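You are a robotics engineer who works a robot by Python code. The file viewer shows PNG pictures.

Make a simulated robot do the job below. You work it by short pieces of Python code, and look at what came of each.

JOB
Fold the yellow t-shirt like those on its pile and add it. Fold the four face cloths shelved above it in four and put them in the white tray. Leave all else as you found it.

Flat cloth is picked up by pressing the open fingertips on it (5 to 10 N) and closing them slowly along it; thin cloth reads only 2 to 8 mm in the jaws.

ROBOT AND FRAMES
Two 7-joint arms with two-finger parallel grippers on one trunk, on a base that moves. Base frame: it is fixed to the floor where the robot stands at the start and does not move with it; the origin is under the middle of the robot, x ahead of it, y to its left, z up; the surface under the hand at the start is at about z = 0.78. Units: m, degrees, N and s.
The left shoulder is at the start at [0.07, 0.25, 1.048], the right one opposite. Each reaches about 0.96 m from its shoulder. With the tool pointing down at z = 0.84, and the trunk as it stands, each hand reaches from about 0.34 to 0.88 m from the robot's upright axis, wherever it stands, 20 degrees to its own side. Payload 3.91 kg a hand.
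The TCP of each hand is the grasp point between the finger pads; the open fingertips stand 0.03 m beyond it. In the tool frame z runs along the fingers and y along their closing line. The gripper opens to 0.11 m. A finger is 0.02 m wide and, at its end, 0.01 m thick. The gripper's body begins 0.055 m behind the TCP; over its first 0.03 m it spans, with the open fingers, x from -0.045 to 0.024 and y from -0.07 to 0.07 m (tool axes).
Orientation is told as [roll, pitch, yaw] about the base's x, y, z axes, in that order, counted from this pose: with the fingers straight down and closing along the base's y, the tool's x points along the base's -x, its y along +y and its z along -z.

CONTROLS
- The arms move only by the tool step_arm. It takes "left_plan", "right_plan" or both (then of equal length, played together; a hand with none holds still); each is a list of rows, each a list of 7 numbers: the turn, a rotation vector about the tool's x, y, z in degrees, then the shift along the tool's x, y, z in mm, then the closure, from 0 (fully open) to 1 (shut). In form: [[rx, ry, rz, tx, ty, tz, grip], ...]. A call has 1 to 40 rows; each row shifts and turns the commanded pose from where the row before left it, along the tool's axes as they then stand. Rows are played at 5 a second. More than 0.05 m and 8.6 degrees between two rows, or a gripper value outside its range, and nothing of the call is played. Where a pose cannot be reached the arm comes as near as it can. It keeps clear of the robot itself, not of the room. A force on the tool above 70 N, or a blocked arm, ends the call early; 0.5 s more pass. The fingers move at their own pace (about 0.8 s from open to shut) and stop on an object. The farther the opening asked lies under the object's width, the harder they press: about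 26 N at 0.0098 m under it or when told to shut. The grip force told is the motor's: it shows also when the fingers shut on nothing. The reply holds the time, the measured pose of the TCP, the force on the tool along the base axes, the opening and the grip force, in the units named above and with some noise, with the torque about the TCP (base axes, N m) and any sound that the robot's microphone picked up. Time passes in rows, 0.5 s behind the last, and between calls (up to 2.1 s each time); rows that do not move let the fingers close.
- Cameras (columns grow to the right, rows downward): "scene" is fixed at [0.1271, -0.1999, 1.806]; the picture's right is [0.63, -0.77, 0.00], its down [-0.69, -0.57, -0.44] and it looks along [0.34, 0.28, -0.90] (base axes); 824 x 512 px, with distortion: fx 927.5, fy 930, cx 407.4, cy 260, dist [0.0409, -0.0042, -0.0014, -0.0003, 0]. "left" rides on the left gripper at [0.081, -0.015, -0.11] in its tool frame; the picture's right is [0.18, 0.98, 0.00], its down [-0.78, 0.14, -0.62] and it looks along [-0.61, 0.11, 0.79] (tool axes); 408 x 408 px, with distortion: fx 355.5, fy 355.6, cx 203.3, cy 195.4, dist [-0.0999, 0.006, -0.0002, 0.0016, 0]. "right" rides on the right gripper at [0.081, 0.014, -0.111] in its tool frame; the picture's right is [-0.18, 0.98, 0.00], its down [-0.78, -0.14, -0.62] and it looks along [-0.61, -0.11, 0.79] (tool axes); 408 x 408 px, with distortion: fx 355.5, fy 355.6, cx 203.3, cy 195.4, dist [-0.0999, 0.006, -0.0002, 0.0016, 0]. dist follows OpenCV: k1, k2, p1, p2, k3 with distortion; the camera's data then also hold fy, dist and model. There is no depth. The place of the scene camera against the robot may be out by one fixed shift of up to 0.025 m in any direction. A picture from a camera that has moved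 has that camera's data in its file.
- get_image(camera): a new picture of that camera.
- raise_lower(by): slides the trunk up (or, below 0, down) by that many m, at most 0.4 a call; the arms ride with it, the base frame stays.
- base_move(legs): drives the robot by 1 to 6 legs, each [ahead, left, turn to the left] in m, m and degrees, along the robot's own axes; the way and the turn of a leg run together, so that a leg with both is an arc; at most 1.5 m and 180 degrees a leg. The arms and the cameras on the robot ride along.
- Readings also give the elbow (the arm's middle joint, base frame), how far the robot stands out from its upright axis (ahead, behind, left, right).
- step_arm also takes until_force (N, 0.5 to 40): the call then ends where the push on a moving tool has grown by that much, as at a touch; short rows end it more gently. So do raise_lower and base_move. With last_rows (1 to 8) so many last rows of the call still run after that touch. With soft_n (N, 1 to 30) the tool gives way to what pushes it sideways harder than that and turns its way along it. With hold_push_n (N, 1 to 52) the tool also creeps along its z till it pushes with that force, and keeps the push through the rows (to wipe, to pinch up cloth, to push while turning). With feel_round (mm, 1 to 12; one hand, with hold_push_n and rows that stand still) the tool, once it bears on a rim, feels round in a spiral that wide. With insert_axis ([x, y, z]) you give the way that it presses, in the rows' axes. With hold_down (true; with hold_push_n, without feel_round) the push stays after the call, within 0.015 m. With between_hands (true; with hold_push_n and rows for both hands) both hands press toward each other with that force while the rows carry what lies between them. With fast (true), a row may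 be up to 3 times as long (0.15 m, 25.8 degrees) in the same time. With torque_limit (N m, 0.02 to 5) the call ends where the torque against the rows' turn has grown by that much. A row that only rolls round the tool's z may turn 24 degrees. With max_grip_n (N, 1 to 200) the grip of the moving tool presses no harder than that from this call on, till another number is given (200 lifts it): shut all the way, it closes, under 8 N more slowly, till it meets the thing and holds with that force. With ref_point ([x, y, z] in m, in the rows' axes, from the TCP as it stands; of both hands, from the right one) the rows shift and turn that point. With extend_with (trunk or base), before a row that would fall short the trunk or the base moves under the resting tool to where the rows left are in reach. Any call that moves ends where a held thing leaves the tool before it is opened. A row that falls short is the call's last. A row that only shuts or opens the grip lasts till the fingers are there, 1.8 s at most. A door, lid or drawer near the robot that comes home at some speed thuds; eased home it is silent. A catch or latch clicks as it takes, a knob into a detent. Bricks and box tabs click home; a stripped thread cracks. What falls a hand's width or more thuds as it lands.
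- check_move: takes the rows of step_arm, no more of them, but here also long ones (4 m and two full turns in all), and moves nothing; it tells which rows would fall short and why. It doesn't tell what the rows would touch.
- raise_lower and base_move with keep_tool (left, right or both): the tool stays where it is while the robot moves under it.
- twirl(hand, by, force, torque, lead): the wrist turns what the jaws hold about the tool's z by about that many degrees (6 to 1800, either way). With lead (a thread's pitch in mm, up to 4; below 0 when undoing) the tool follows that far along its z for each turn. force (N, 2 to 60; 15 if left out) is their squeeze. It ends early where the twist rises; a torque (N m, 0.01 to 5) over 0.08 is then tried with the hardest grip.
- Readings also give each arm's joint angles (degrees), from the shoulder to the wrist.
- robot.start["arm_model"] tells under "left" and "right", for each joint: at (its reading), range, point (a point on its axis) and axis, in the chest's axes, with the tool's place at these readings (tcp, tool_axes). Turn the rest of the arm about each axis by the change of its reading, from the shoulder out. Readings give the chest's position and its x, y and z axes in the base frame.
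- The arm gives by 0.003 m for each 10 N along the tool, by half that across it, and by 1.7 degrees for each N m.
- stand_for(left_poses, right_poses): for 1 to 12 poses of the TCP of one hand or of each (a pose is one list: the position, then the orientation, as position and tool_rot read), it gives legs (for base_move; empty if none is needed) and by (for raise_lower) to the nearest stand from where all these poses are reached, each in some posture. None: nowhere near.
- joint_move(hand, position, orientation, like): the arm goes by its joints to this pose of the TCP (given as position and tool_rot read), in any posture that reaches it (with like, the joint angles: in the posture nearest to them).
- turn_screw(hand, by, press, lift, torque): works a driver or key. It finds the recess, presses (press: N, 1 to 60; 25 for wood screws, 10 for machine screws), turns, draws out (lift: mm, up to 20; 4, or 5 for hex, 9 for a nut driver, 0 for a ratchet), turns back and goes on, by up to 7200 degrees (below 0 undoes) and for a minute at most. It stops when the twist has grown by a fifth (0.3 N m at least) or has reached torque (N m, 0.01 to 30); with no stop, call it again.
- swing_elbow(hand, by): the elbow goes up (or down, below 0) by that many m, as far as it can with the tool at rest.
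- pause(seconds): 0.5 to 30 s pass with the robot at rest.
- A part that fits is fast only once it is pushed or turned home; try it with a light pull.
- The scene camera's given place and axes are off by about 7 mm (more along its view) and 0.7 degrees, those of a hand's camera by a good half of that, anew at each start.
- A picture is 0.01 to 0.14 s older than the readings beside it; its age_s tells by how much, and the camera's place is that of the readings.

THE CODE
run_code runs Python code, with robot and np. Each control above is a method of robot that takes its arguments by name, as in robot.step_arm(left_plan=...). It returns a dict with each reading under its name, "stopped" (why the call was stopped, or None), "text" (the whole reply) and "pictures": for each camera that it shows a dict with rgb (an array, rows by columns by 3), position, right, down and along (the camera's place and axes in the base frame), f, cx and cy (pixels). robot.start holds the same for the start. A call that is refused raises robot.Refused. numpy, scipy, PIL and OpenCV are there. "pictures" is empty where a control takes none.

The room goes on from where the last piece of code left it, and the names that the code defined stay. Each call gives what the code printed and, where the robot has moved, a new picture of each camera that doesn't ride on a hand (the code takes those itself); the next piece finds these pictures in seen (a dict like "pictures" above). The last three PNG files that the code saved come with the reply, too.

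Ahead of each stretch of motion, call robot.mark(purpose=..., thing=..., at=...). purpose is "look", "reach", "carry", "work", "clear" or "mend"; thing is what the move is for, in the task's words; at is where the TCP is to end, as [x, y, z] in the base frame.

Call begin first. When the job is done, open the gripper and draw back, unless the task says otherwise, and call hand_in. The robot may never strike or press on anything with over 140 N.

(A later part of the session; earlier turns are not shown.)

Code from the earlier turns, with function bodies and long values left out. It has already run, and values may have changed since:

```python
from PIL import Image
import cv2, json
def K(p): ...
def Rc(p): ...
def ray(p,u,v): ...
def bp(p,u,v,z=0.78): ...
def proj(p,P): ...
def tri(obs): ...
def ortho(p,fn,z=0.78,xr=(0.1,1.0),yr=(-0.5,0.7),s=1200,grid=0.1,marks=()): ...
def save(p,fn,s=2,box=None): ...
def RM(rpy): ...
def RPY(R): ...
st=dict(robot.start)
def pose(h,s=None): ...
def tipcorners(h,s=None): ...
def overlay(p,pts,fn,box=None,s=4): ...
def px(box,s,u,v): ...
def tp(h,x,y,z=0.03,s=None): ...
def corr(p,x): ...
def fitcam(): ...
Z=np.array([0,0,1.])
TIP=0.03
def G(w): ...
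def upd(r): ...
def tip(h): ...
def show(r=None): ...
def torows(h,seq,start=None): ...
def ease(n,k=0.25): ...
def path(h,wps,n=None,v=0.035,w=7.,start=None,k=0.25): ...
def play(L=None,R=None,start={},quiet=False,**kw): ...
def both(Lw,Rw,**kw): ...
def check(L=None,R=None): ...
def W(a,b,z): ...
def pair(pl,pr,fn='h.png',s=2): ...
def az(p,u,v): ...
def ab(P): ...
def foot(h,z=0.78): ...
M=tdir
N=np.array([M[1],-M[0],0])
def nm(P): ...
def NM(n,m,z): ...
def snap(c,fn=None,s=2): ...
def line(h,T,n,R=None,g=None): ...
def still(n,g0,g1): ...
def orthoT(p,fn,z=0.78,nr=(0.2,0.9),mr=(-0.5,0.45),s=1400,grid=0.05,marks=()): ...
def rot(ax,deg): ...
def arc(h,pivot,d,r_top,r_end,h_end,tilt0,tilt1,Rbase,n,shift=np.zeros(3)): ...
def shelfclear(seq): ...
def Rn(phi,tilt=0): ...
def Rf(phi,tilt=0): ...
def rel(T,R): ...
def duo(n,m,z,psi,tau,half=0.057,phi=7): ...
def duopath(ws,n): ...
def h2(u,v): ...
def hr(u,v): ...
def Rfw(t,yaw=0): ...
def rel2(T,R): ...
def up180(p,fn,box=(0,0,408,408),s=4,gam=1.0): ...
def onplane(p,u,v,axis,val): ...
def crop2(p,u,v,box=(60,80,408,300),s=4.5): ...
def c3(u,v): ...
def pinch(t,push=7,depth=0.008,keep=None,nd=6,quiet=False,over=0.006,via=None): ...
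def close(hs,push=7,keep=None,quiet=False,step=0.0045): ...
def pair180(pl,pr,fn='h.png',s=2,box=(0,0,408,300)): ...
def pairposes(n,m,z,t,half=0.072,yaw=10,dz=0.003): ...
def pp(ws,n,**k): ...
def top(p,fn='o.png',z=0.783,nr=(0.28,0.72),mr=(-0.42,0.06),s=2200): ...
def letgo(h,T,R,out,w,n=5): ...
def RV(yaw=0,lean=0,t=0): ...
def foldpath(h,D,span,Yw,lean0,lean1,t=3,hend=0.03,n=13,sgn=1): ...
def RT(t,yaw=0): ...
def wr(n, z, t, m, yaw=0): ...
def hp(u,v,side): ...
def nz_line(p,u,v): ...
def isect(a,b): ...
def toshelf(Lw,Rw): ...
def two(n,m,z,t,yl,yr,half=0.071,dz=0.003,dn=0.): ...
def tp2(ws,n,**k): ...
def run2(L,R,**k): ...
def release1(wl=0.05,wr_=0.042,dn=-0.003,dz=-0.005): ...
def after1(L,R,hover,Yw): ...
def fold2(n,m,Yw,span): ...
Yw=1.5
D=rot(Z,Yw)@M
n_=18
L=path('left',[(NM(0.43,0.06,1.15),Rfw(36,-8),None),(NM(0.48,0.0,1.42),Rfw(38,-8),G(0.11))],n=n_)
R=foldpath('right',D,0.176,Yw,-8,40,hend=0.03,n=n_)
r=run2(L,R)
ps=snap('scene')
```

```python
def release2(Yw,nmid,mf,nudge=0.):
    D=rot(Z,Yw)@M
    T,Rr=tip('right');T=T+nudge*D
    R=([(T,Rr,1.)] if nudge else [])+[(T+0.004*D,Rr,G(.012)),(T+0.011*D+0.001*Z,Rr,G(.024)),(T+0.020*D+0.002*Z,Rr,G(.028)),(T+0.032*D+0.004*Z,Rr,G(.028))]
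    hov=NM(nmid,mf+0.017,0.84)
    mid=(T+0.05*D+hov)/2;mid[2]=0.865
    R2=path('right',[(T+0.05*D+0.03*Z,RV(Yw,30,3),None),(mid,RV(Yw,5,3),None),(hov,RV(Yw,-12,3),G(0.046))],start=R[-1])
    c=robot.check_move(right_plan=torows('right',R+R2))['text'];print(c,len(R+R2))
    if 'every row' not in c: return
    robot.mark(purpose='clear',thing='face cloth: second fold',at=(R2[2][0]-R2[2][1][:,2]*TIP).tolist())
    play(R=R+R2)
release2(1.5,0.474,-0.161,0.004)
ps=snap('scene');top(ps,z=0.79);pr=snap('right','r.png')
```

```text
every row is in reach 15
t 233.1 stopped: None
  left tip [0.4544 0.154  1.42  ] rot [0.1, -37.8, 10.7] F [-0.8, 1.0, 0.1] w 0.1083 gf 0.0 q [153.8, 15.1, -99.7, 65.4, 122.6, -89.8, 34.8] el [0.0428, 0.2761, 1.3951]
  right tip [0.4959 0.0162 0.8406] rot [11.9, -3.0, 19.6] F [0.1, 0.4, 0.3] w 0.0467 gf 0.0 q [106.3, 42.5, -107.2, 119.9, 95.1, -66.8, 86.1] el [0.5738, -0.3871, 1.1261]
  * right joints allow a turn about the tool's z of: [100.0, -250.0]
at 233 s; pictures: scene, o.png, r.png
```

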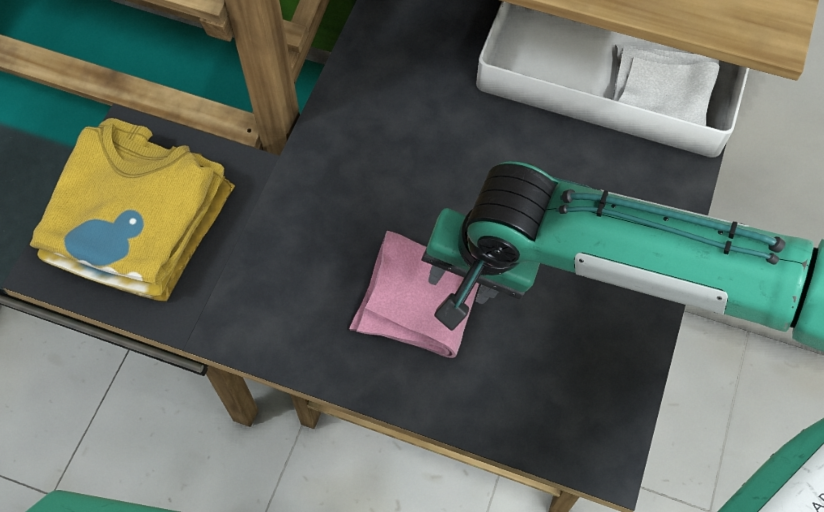

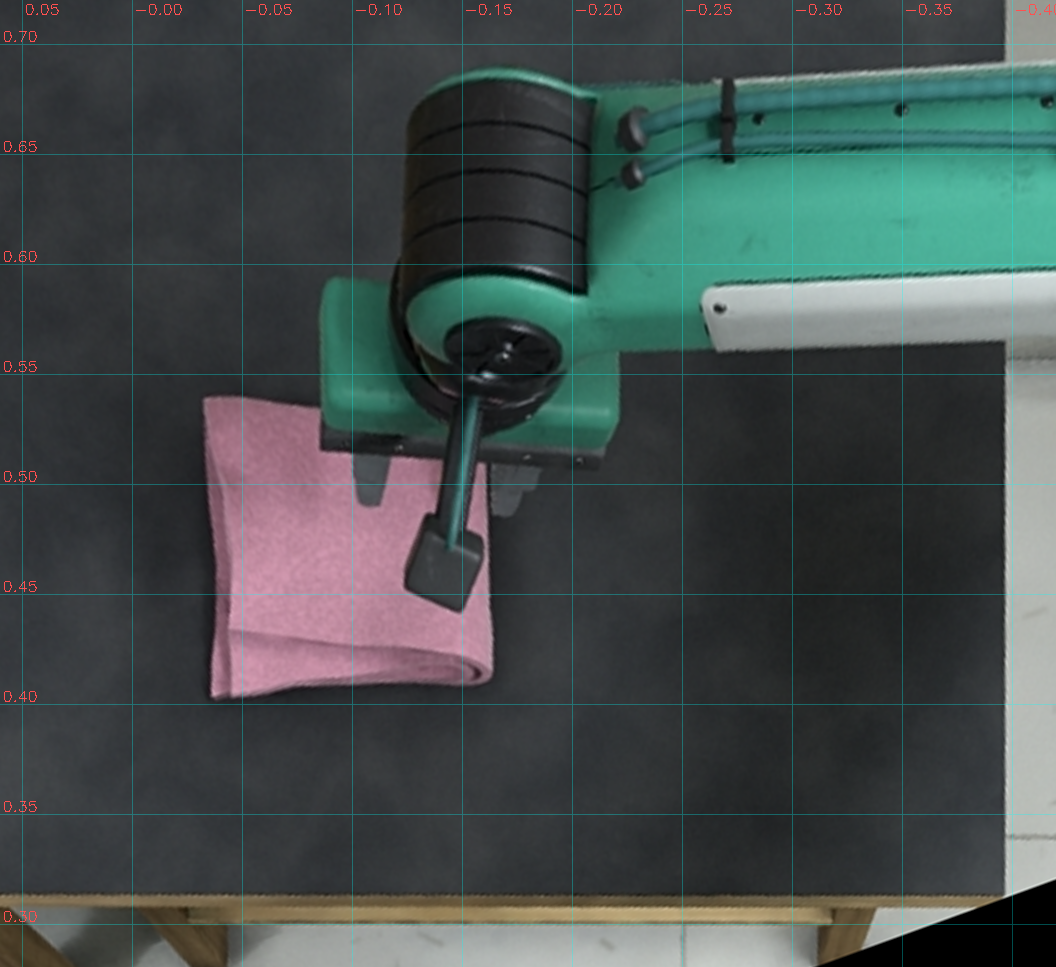

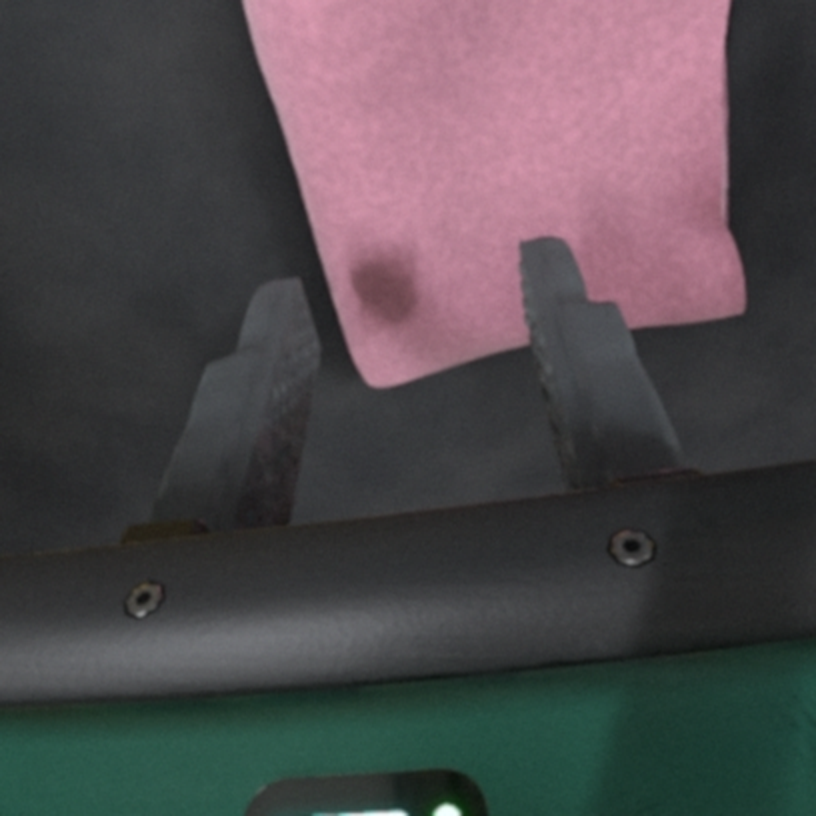

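```python
robot.mark(purpose='reach',thing='pink face cloth (folded)',at=NM(0.474,-0.145,0.815).tolist())
r=pinch({'right':(NM(0.474,-0.145,0.786),RV(Yw,-12,0))},keep={'right':D*0.8},nd=8)
ps=snap('scene');top(ps,z=0.79);pr=snap('right','r.png')
```

```text
touch {'right': [0.475, -0.144, 0.785]} stopped in row 8 (right hand): t
t 238.9 stopped: None
  left tip [0.4546 0.1532 1.4201] rot [0.1, -37.8, 10.7] F [-0.5, 0.9, 0.2] w 0.1083 gf 0.0 q [153.8, 15.0, -99.7, 65.2, 122.6, -89.9, 34.7] el [0.0439, 0.276, 1.3941]
  right tip [0.4912 0.0298 0.7899] rot [12.0, -0.1, 20.3] F [3.1, -5.1, 8.1] w 0.0114 gf 25.6 q [100.8, 39.6, -109.1, 116.7, 92.8, -63.5, 85.4] el [0.583, -0.3639, 1.0989]
  * right joints allow a turn about the tool's z of: [100.0, -250.0]
[[0.475, -0.13, 0.79]]
at 239 s; pictures: scene, o.png, r.png
```

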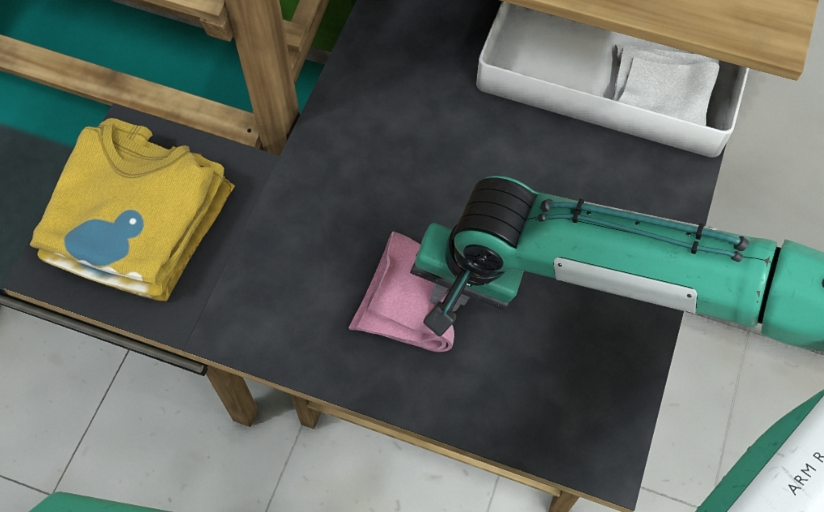

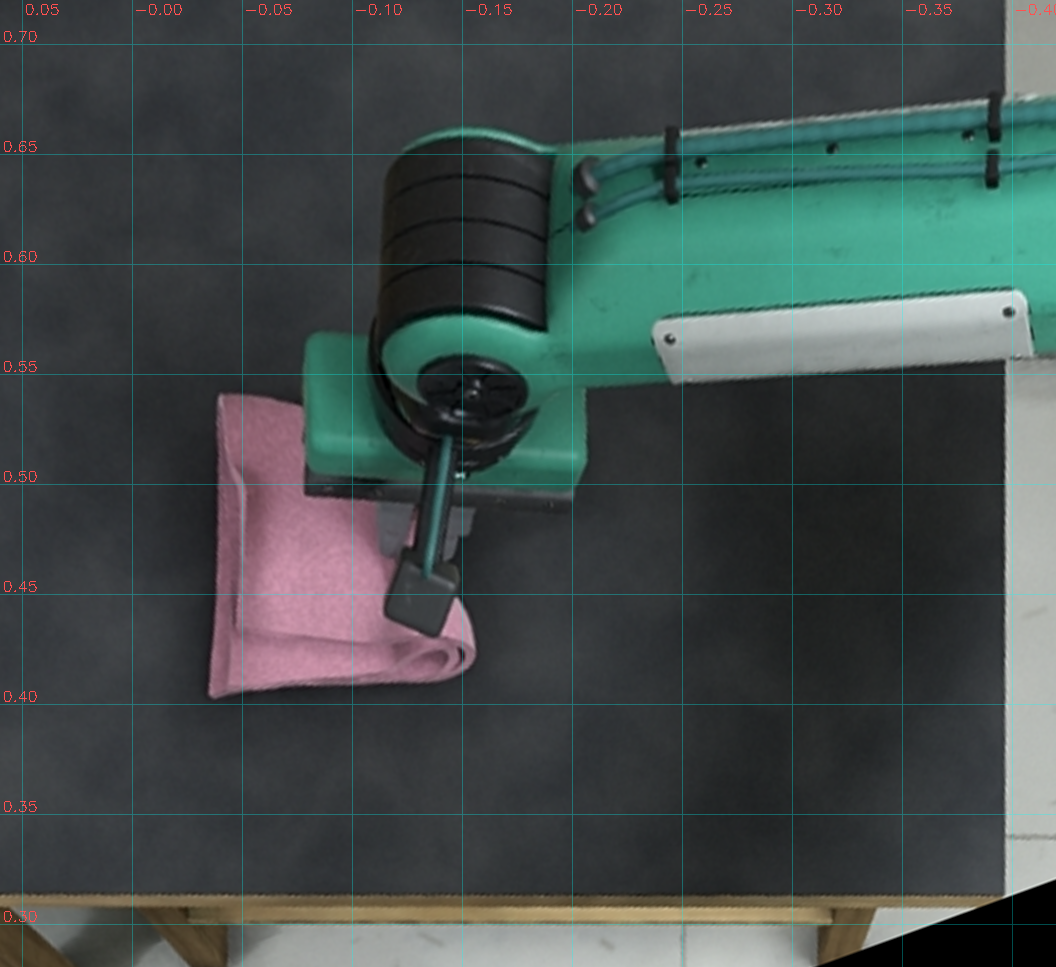

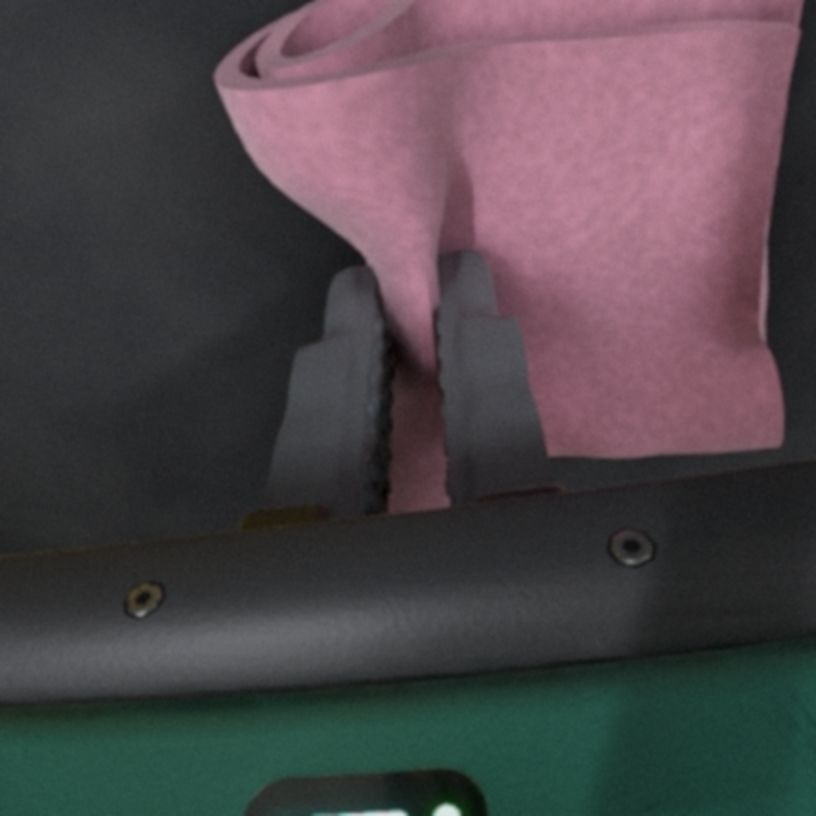

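```python
def carry1(ms,Yw,mmid=None,n=22):
    D=rot(Z,Yw)@M;T,_=tip('right')
    mm=(nm(T)[1]+0.03+ms+0.01)/2 if mmid is None else mmid
    return path('right',[(T+0.03*D+0.06*Z,RV(Yw-5,-22,0),1.),(NM(0.60,mm,0.915),rot(Z,45)@RT(45),1.),(NM(0.70,ms+0.01,0.95),RT(76,5),1.)],n=n)
def carry2(ms,dz=0.,yaw=0,start=None):
    return path('right',[(NM(0.76,ms,0.972),RT(81,yaw),1.),(NM(0.88,ms,0.968),RT(81,yaw),1.),(NM(0.914,ms,0.945+dz*0.6),RT(77,yaw),1.),(NM(0.910,ms,0.903+dz),RT(69,yaw),1.),(NM(0.875,ms,0.865+dz),RT(57,yaw),1.),(NM(0.848,ms,0.84+dz),RT(47,yaw),1.)],n=18,start=start)
R=carry1(-0.155,Yw);R2=carry2(-0.155,start=R[-1])
check(R=R);check(R=R+R2);print(shelfclear(R+R2))
```

```text
every row is in reach
every row is in reach
-0.035
at 239 s; pictures: scene
```

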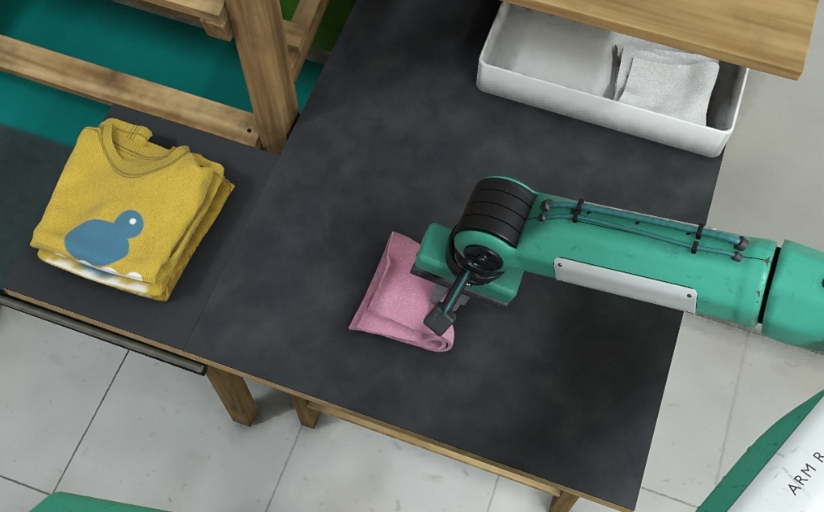

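```python
robot.mark(purpose='carry',thing='pink face cloth (folded)',at=NM(0.81,-0.155,0.855).tolist())
play(R=R)
ps=snap('scene');pr=snap('right','r.png');pl=snap('left','l.png')
```

```text
t 243.9 stopped: None
  left tip [0.4544 0.1542 1.4201] rot [0.1, -37.9, 10.7] F [-0.7, 0.9, 0.3] w 0.1083 gf 0.0 q [153.8, 15.1, -99.7, 65.5, 122.6, -89.8, 34.9] el [0.0429, 0.276, 1.395]
  right tip [0.7087 0.0901 0.9464] rot [75.7, -0.1, -66.1] F [0.2, -0.1, 0.3] w 0.0095 gf 20.9 q [73.2, 38.3, -76.4, 113.6, 4.7, -82.0, 169.6] el [0.5771, -0.359, 0.9561]
  * right joints allow a turn about the tool's z of: [70.0, -360.0]
at 244 s; pictures: scene, r.png, l.png
```

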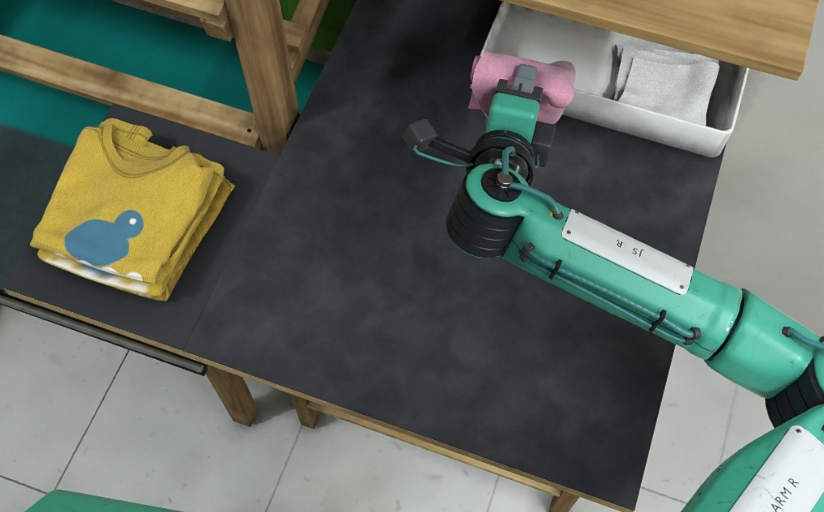

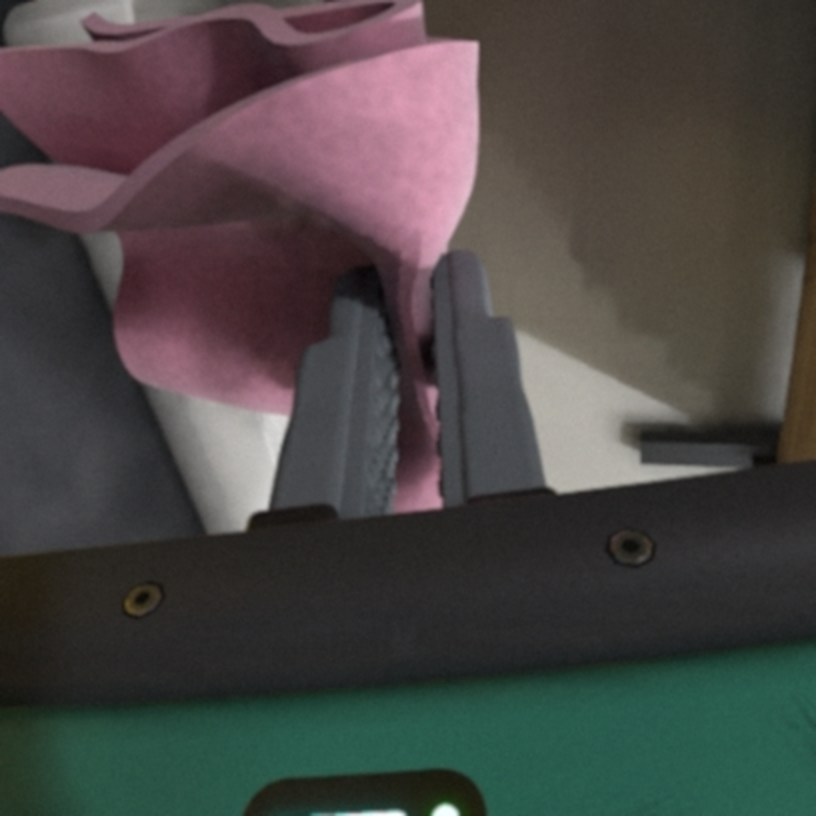

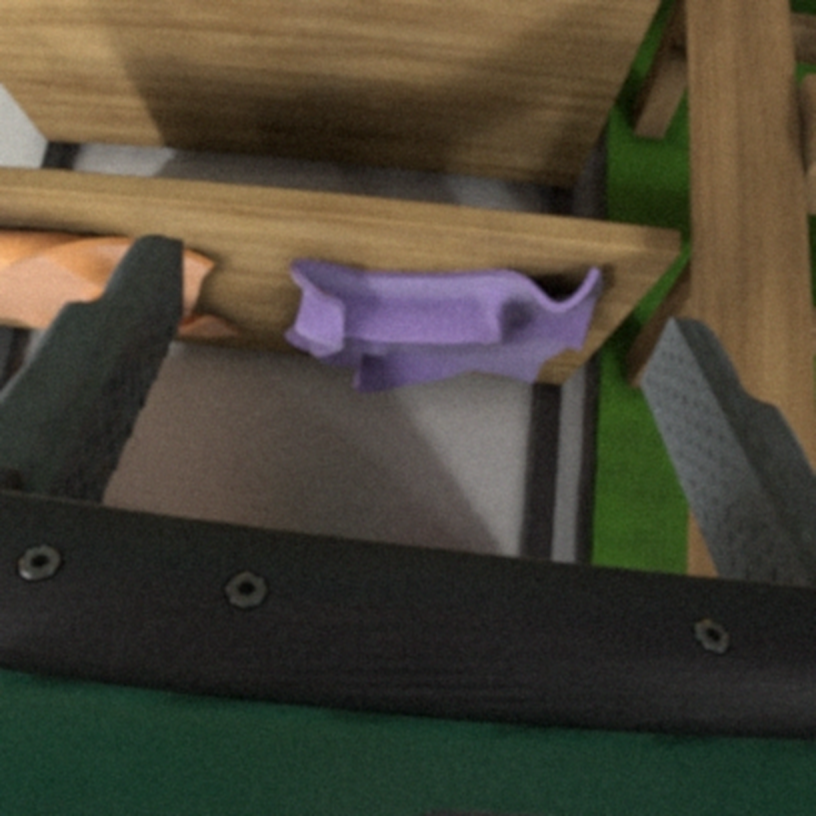

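```python
R2=carry2(-0.155)
c=robot.check_move(right_plan=torows('right',R2))['text'];print(c)
if 'every row' in c:
    play(R=R2)
ps=snap('scene');save(ps,'s.png',2);pr=snap('right','r.png')
Image.fromarray(ps['rgb']).crop((430,0,780,200)).resize((1400,800),Image.LANCZOS).save('s.png')
```

```text
every row is in reach
t 249.3 stopped: None
  left tip [0.4543 0.1544 1.4201] rot [0.1, -37.8, 10.7] F [-0.4, 0.9, 0.4] w 0.1083 gf 0.1 q [153.9, 15.0, -99.6, 65.2, 122.7, -90.0, 34.8] el [0.043, 0.2752, 1.3941]
  right tip [0.8527 0.1269 0.8409] rot [47.4, 0.0, -71.3] F [0.2, -0.3, 0.4] w 0.0092 gf 20.2 q [64.5, 21.3, -52.0, 73.2, 21.7, -75.7, 139.6] el [0.554, -0.2541, 0.8929]
  * right joints allow a turn about the tool's z of: [80.0, -350.0]
at 249 s; pictures: scene, r.png, s.png
```

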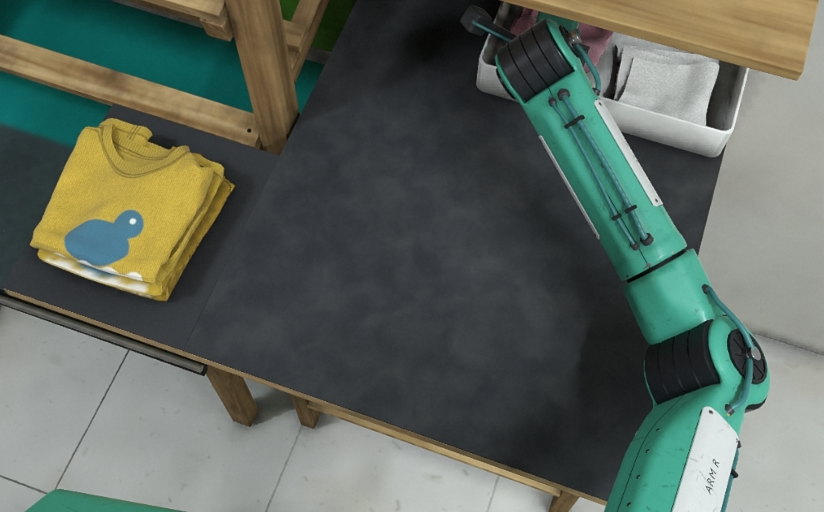

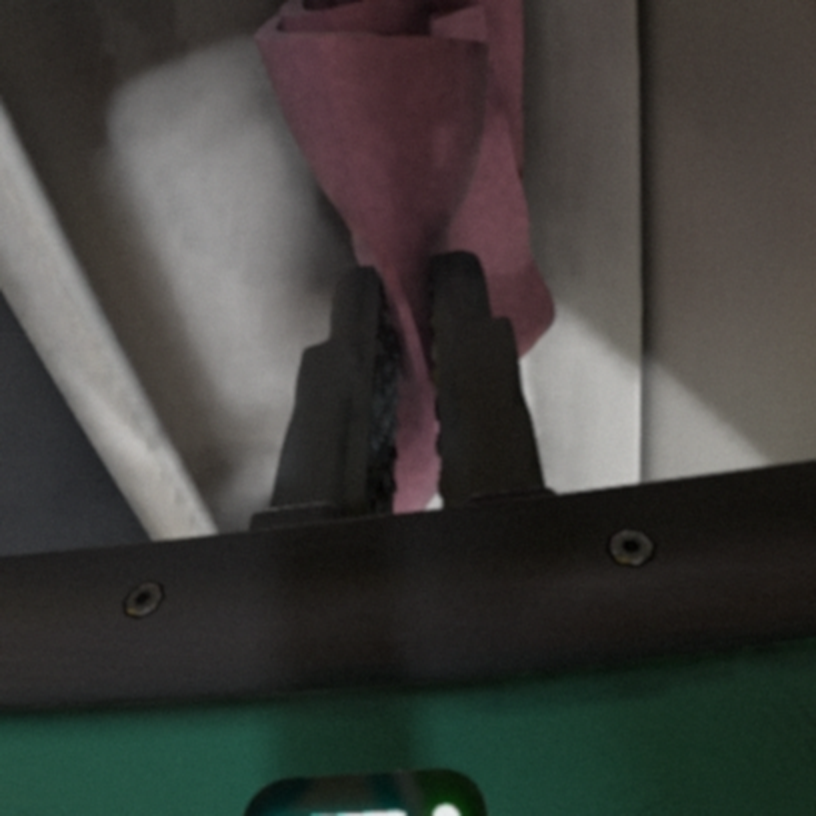

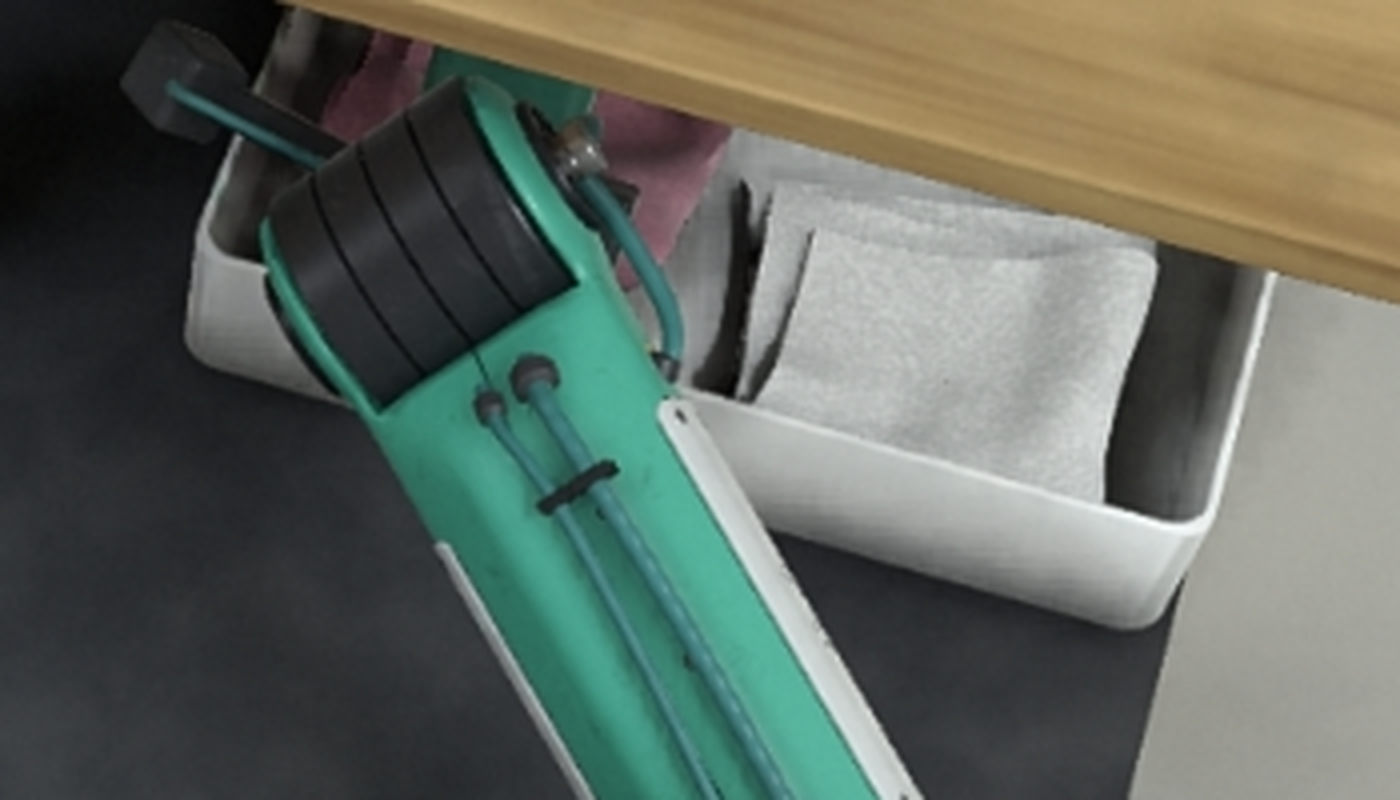

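```python
def setdown(ms,dz=0.,yaw=0,n0=0.831,z0=0.831,tl=39):
    Rt=RT(tl,yaw);T=NM(n0,ms,z0+dz);up=Rt[:,1]*np.sign(Rt[2,1])
    R=path('right',[(T,Rt,1.)],n=3,k=0)
    R+=[(T+0.002*up,Rt,G(0.014)),(T+0.006*up,Rt,G(0.022)),(T+0.010*up,Rt,G(0.028)),(T+0.010*up,Rt,G(0.028))]
    R2=path('right',[(NM(0.825,ms,0.865+dz*0.7),RT(52,yaw),None),(NM(0.79,ms,0.90+dz*0.3),RT(64,yaw),None),(NM(0.68,ms-0.02,0.935),RT(66,12),None)],start=R[-1],n=10)
    return R,R2
Ra,Rb=setdown(-0.155)
c=robot.check_move(right_plan=torows('right',Ra+Rb))['text'];print(c)
if 'every row' in c:
    play(R=Ra)
    robot.mark(purpose='clear',thing='pink face cloth in the tray',at=(Rb[-1][0]-Rb[-1][1][:,2]*TIP).tolist())
    play(R=Rb)
ps=snap('scene');pr=snap('right','r.png')
Image.fromarray(ps['rgb']).crop((430,0,780,200)).resize((1400,800),Image.LANCZOS).save('s.png')
```

```text
every row is in reach
t 250.9 stopped: None
  left tip [0.4543 0.1545 1.42  ] rot [0.0, -37.8, 10.7] F [-0.6, 0.9, 0.3] w 0.1083 gf 0.0 q [153.9, 15.0, -99.6, 65.2, 122.7, -90.0, 34.8] el [0.043, 0.2752, 1.3941]
  right tip [0.8444 0.1233 0.8378] rot [38.7, 0.0, -71.1] F [-0.1, -0.3, 0.4] w 0.0284 gf 0.1 q [66.4, 19.7, -50.0, 69.7, 28.4, -81.5, 135.1] el [0.5561, -0.241, 0.903]
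  * right joints allow a turn about the tool's z of: [80.0, -330.0]
t 253.2 stopped: None
  left tip [0.4545 0.1542 1.4201] rot [0.1, -37.8, 10.7] F [-0.7, 0.8, 0.4] w 0.1083 gf 0.1 q [153.8, 15.0, -99.6, 65.2, 122.6, -89.9, 34.7] el [0.0432, 0.2761, 1.394]
  right tip [0.6995 0.0531 0.9341] rot [66.2, 0.2, -59.2] F [0.3, 0.0, 0.7] w 0.0282 gf 0.0 q [55.2, 39.2, -50.4, 118.6, 14.7, -80.3, 146.9] el [0.543, -0.3881, 0.8719]
  * right joints allow a turn about the tool's z of: [80.0, -360.0]
at 253 s; pictures: scene, r.png, s.png
```

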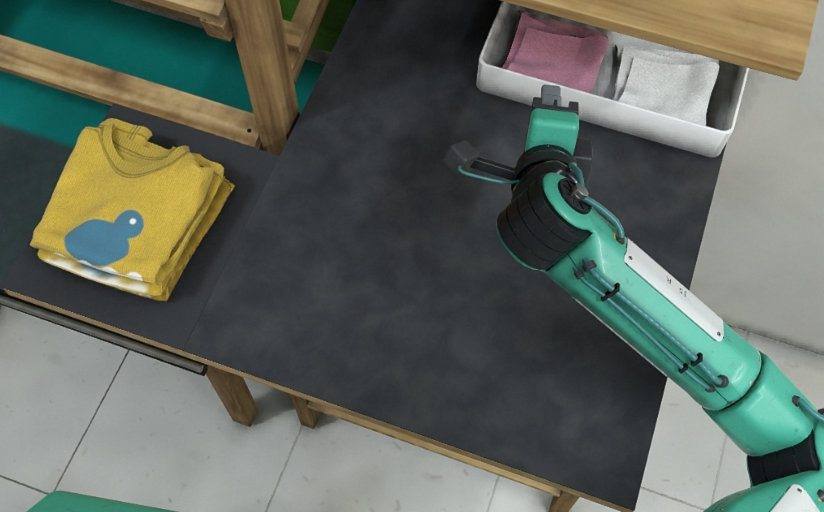

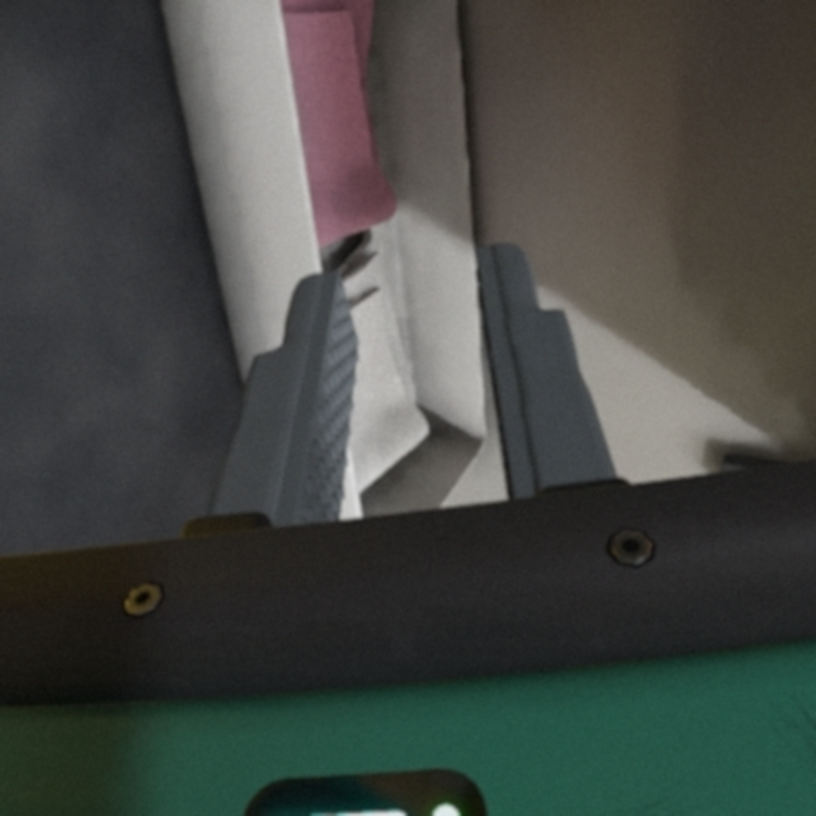

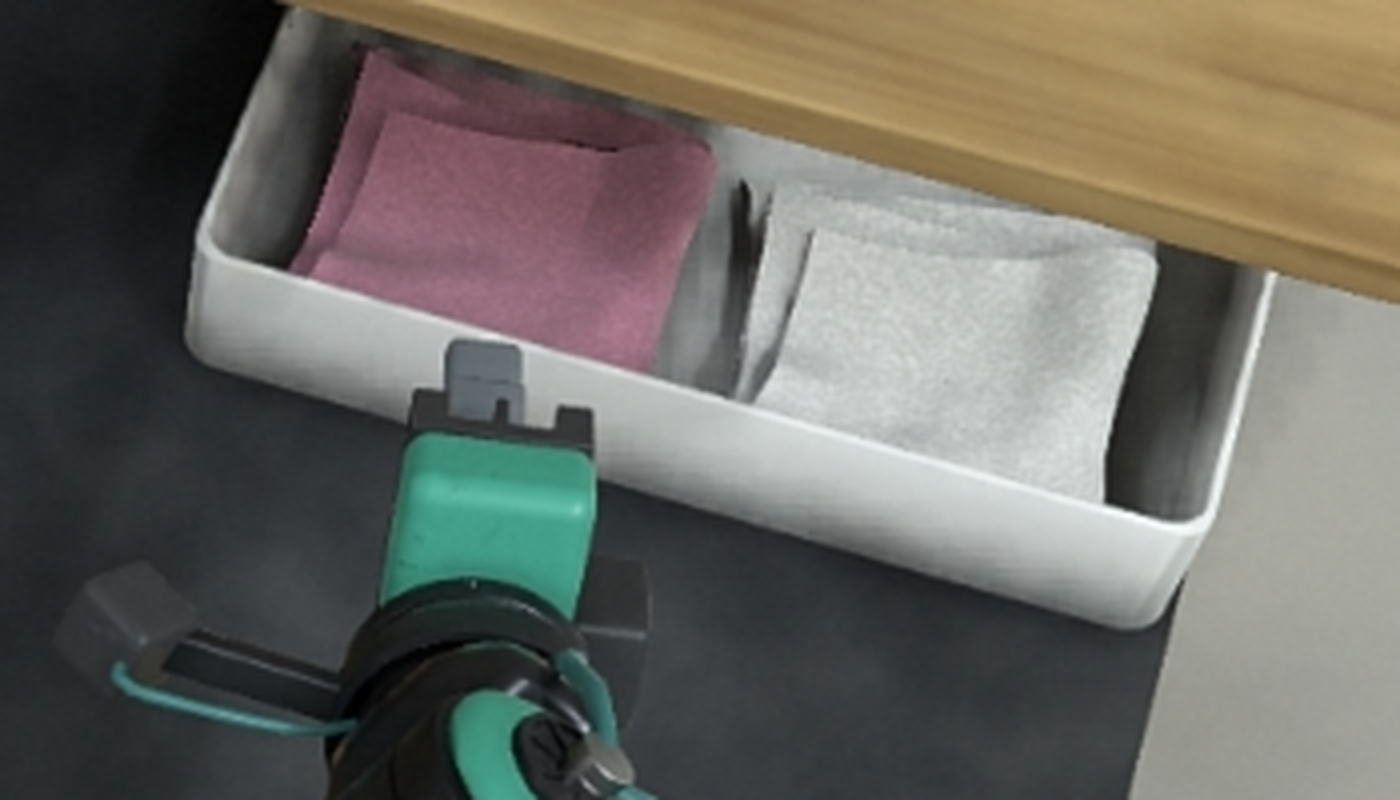

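```python
Rw=[(NM(0.575,-0.185,0.985),rot(Z,25)@RT(55),G(0.04)),(NM(0.51,-0.19,1.13),rot(Z,-25)@rot(N,25)@Rfw(35),G(0.07)),(NM(0.49,-0.19,1.30),Rfw(38,0),0.),(NM(0.50,-0.185,1.42),Rfw(38,3),0.)]
R=path('right',Rw);print(len(R));check(R=R)
for yl,yr,ml,mr in[(28,21,0.08,-0.10),(-10,10,-0.17,-0.36)]:
    Rx=path('right',[(NM(0.65,mr,1.35),Rfw(55,yr),0.6),(NM(0.71,mr,1.30),Rfw(55,yr),0.6)],start=R[-1],n=8)
    print(robot.check_move(right_plan=torows('right',R+Rx))['text'])
    Lx=path('left',[(NM(0.65,ml,1.35),Rfw(55,yl),0.6),(NM(0.71,ml,1.30),Rfw(55,yl),0.6)],n=14)
    check(L=Lx)
```

```text
23
every row is in reach
every row is in reach
every row is in reach
every row is in reach
every row is in reach
at 253 s; pictures: scene
```

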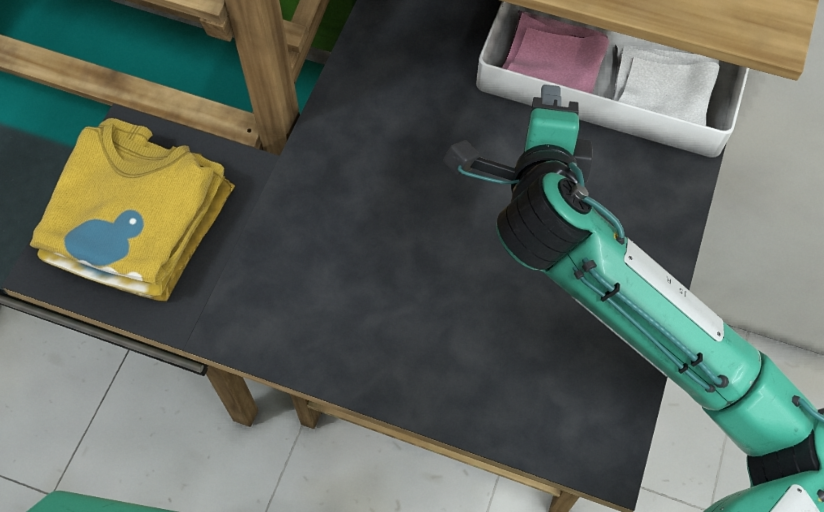

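```python
robot.mark(purpose='reach',thing='face cloths on the upper shelf',at=(R[-1][0]-R[-1][1][:,2]*TIP).tolist())
play(R=R)
PR4=snap('right');PL4=snap('left')
up180(PL4,'l.png',(0,0,408,300),3.5,0.8);up180(PR4,'r.png',(0,0,408,300),3.5,0.8)
```

```text
t 258.3 stopped: None
  left tip [0.4543 0.1542 1.4201] rot [0.1, -37.8, 10.7] F [-0.4, 0.7, 0.3] w 0.1083 gf 0.1 q [153.7, 15.0, -99.5, 65.2, 122.5, -90.0, 34.8] el [0.044, 0.2759, 1.3942]
  right tip [ 0.5334 -0.0122  1.4206] rot [0.2, -38.0, 21.7] F [0.2, 0.0, 0.5] w 0.1091 gf 0.0 q [149.2, 25.2, -88.0, 73.1, 102.2, -110.0, 56.3] el [0.429, -0.3529, 1.363]
  * right joints allow a turn about the tool's z of: [120.0, -220.0]
at 258 s; pictures: scene, l.png, r.png
```

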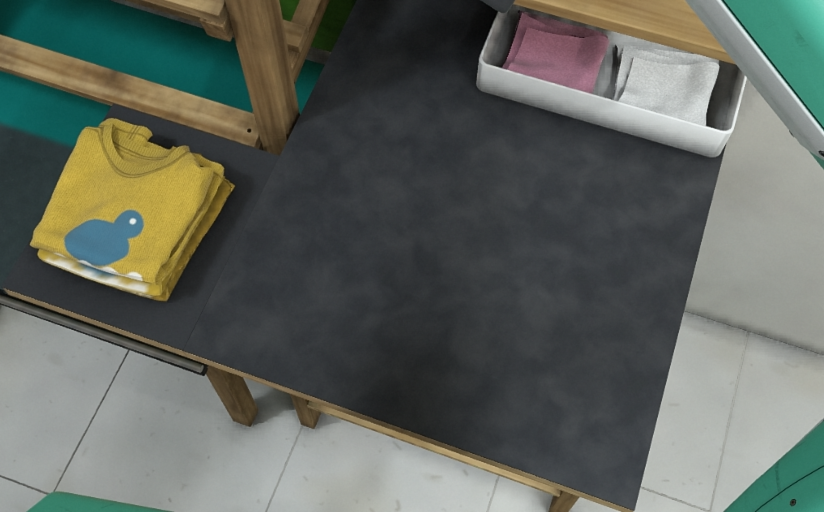

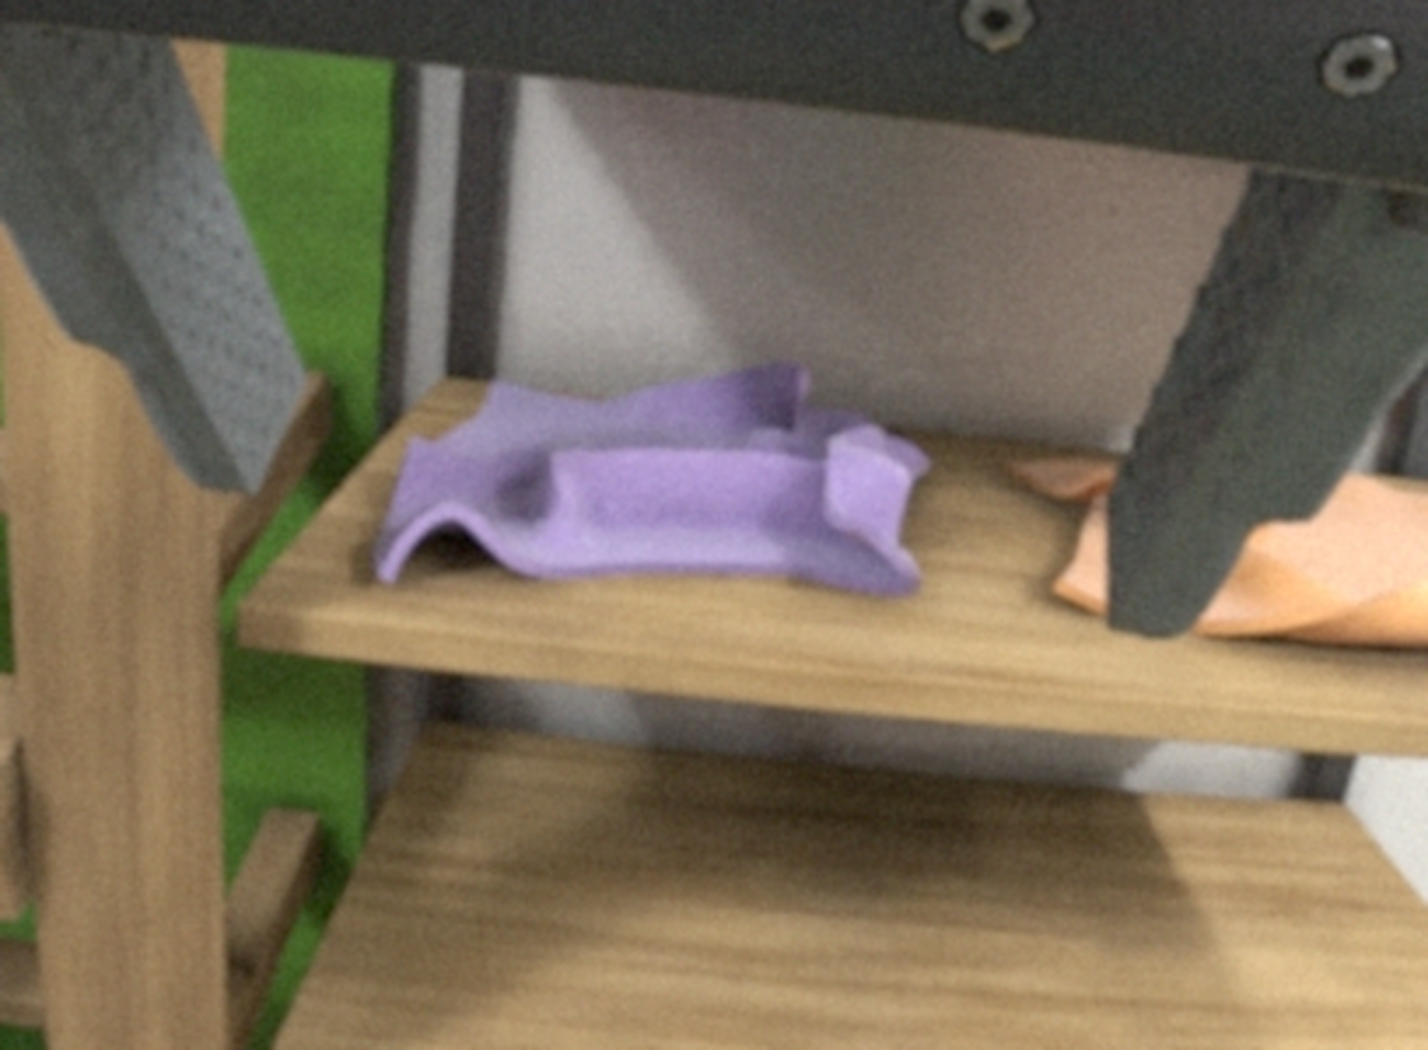

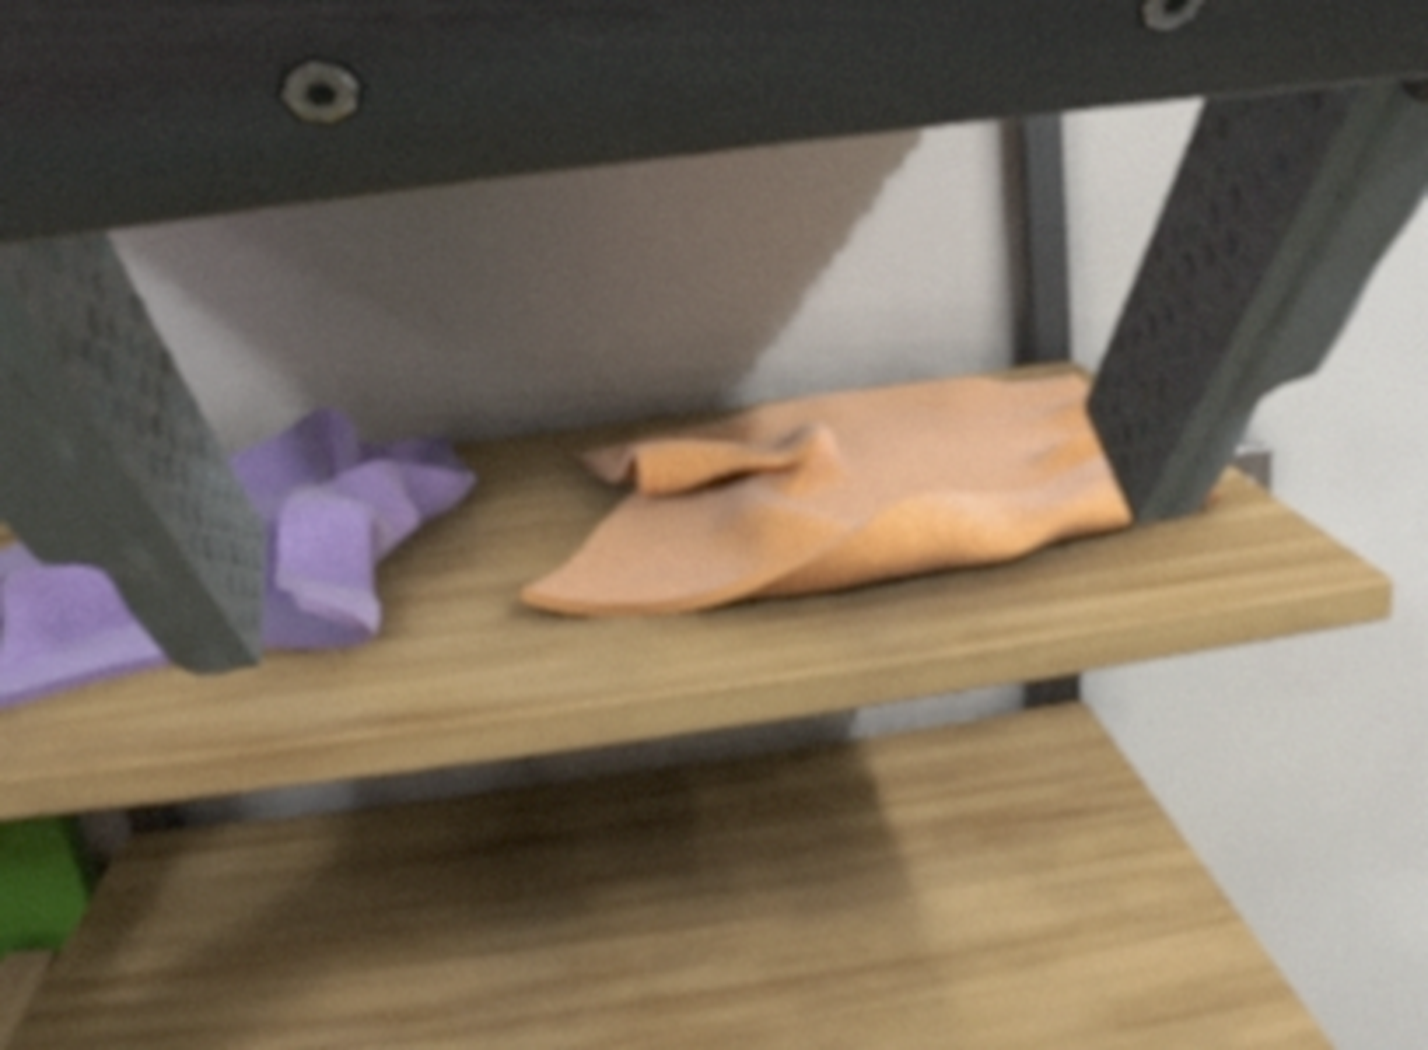

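```python
def snapN(c,n=8):
    ps_=[snap(c) for i in range(n)]
    p=ps_[-1];p['rgb']=np.mean([q['rgb'].astype(float) for q in ps_],0).round().astype(np.uint8);return p
def zoom(p,fn,box3,s=9,sharp=1.0,gam=0.9):
    """box3 in the 3.5x rotated coords; returns map from zoom coords to raw pixel"""
    x0,y0,x1,y1=box3
    bx=(int(408-x1/3.5),int(300-y1/3.5),int(408-x0/3.5),int(300-y0/3.5))
    a=p['rgb'].astype(np.float32);a=a+sharp*(a-cv2.GaussianBlur(a,(0,0),1.3));a=np.clip(a,0,255)
    a=(255*(a/255.)**gam).astype(np.uint8)
    im=Image.fromarray(a).crop(bx);im.resize((im.width*s,im.height*s),Image.BICUBIC).rotate(180).save(fn)
    return lambda u,v:(bx[2]-u/s-.5,bx[3]-v/s-.5)
PL4=snapN('left');PR4=snapN('right')
zl=zoom(PL4,'l.png',(330,330,980,650),8);zr=zoom(PR4,'r.png',(480,330,1280,660),7);zr2=zoom(PR4,'r2.png',(0,370,520,730),9)
print(st['clock'])
```

```text
258.3
at 258 s; pictures: l.png, r.png, r2.png
```

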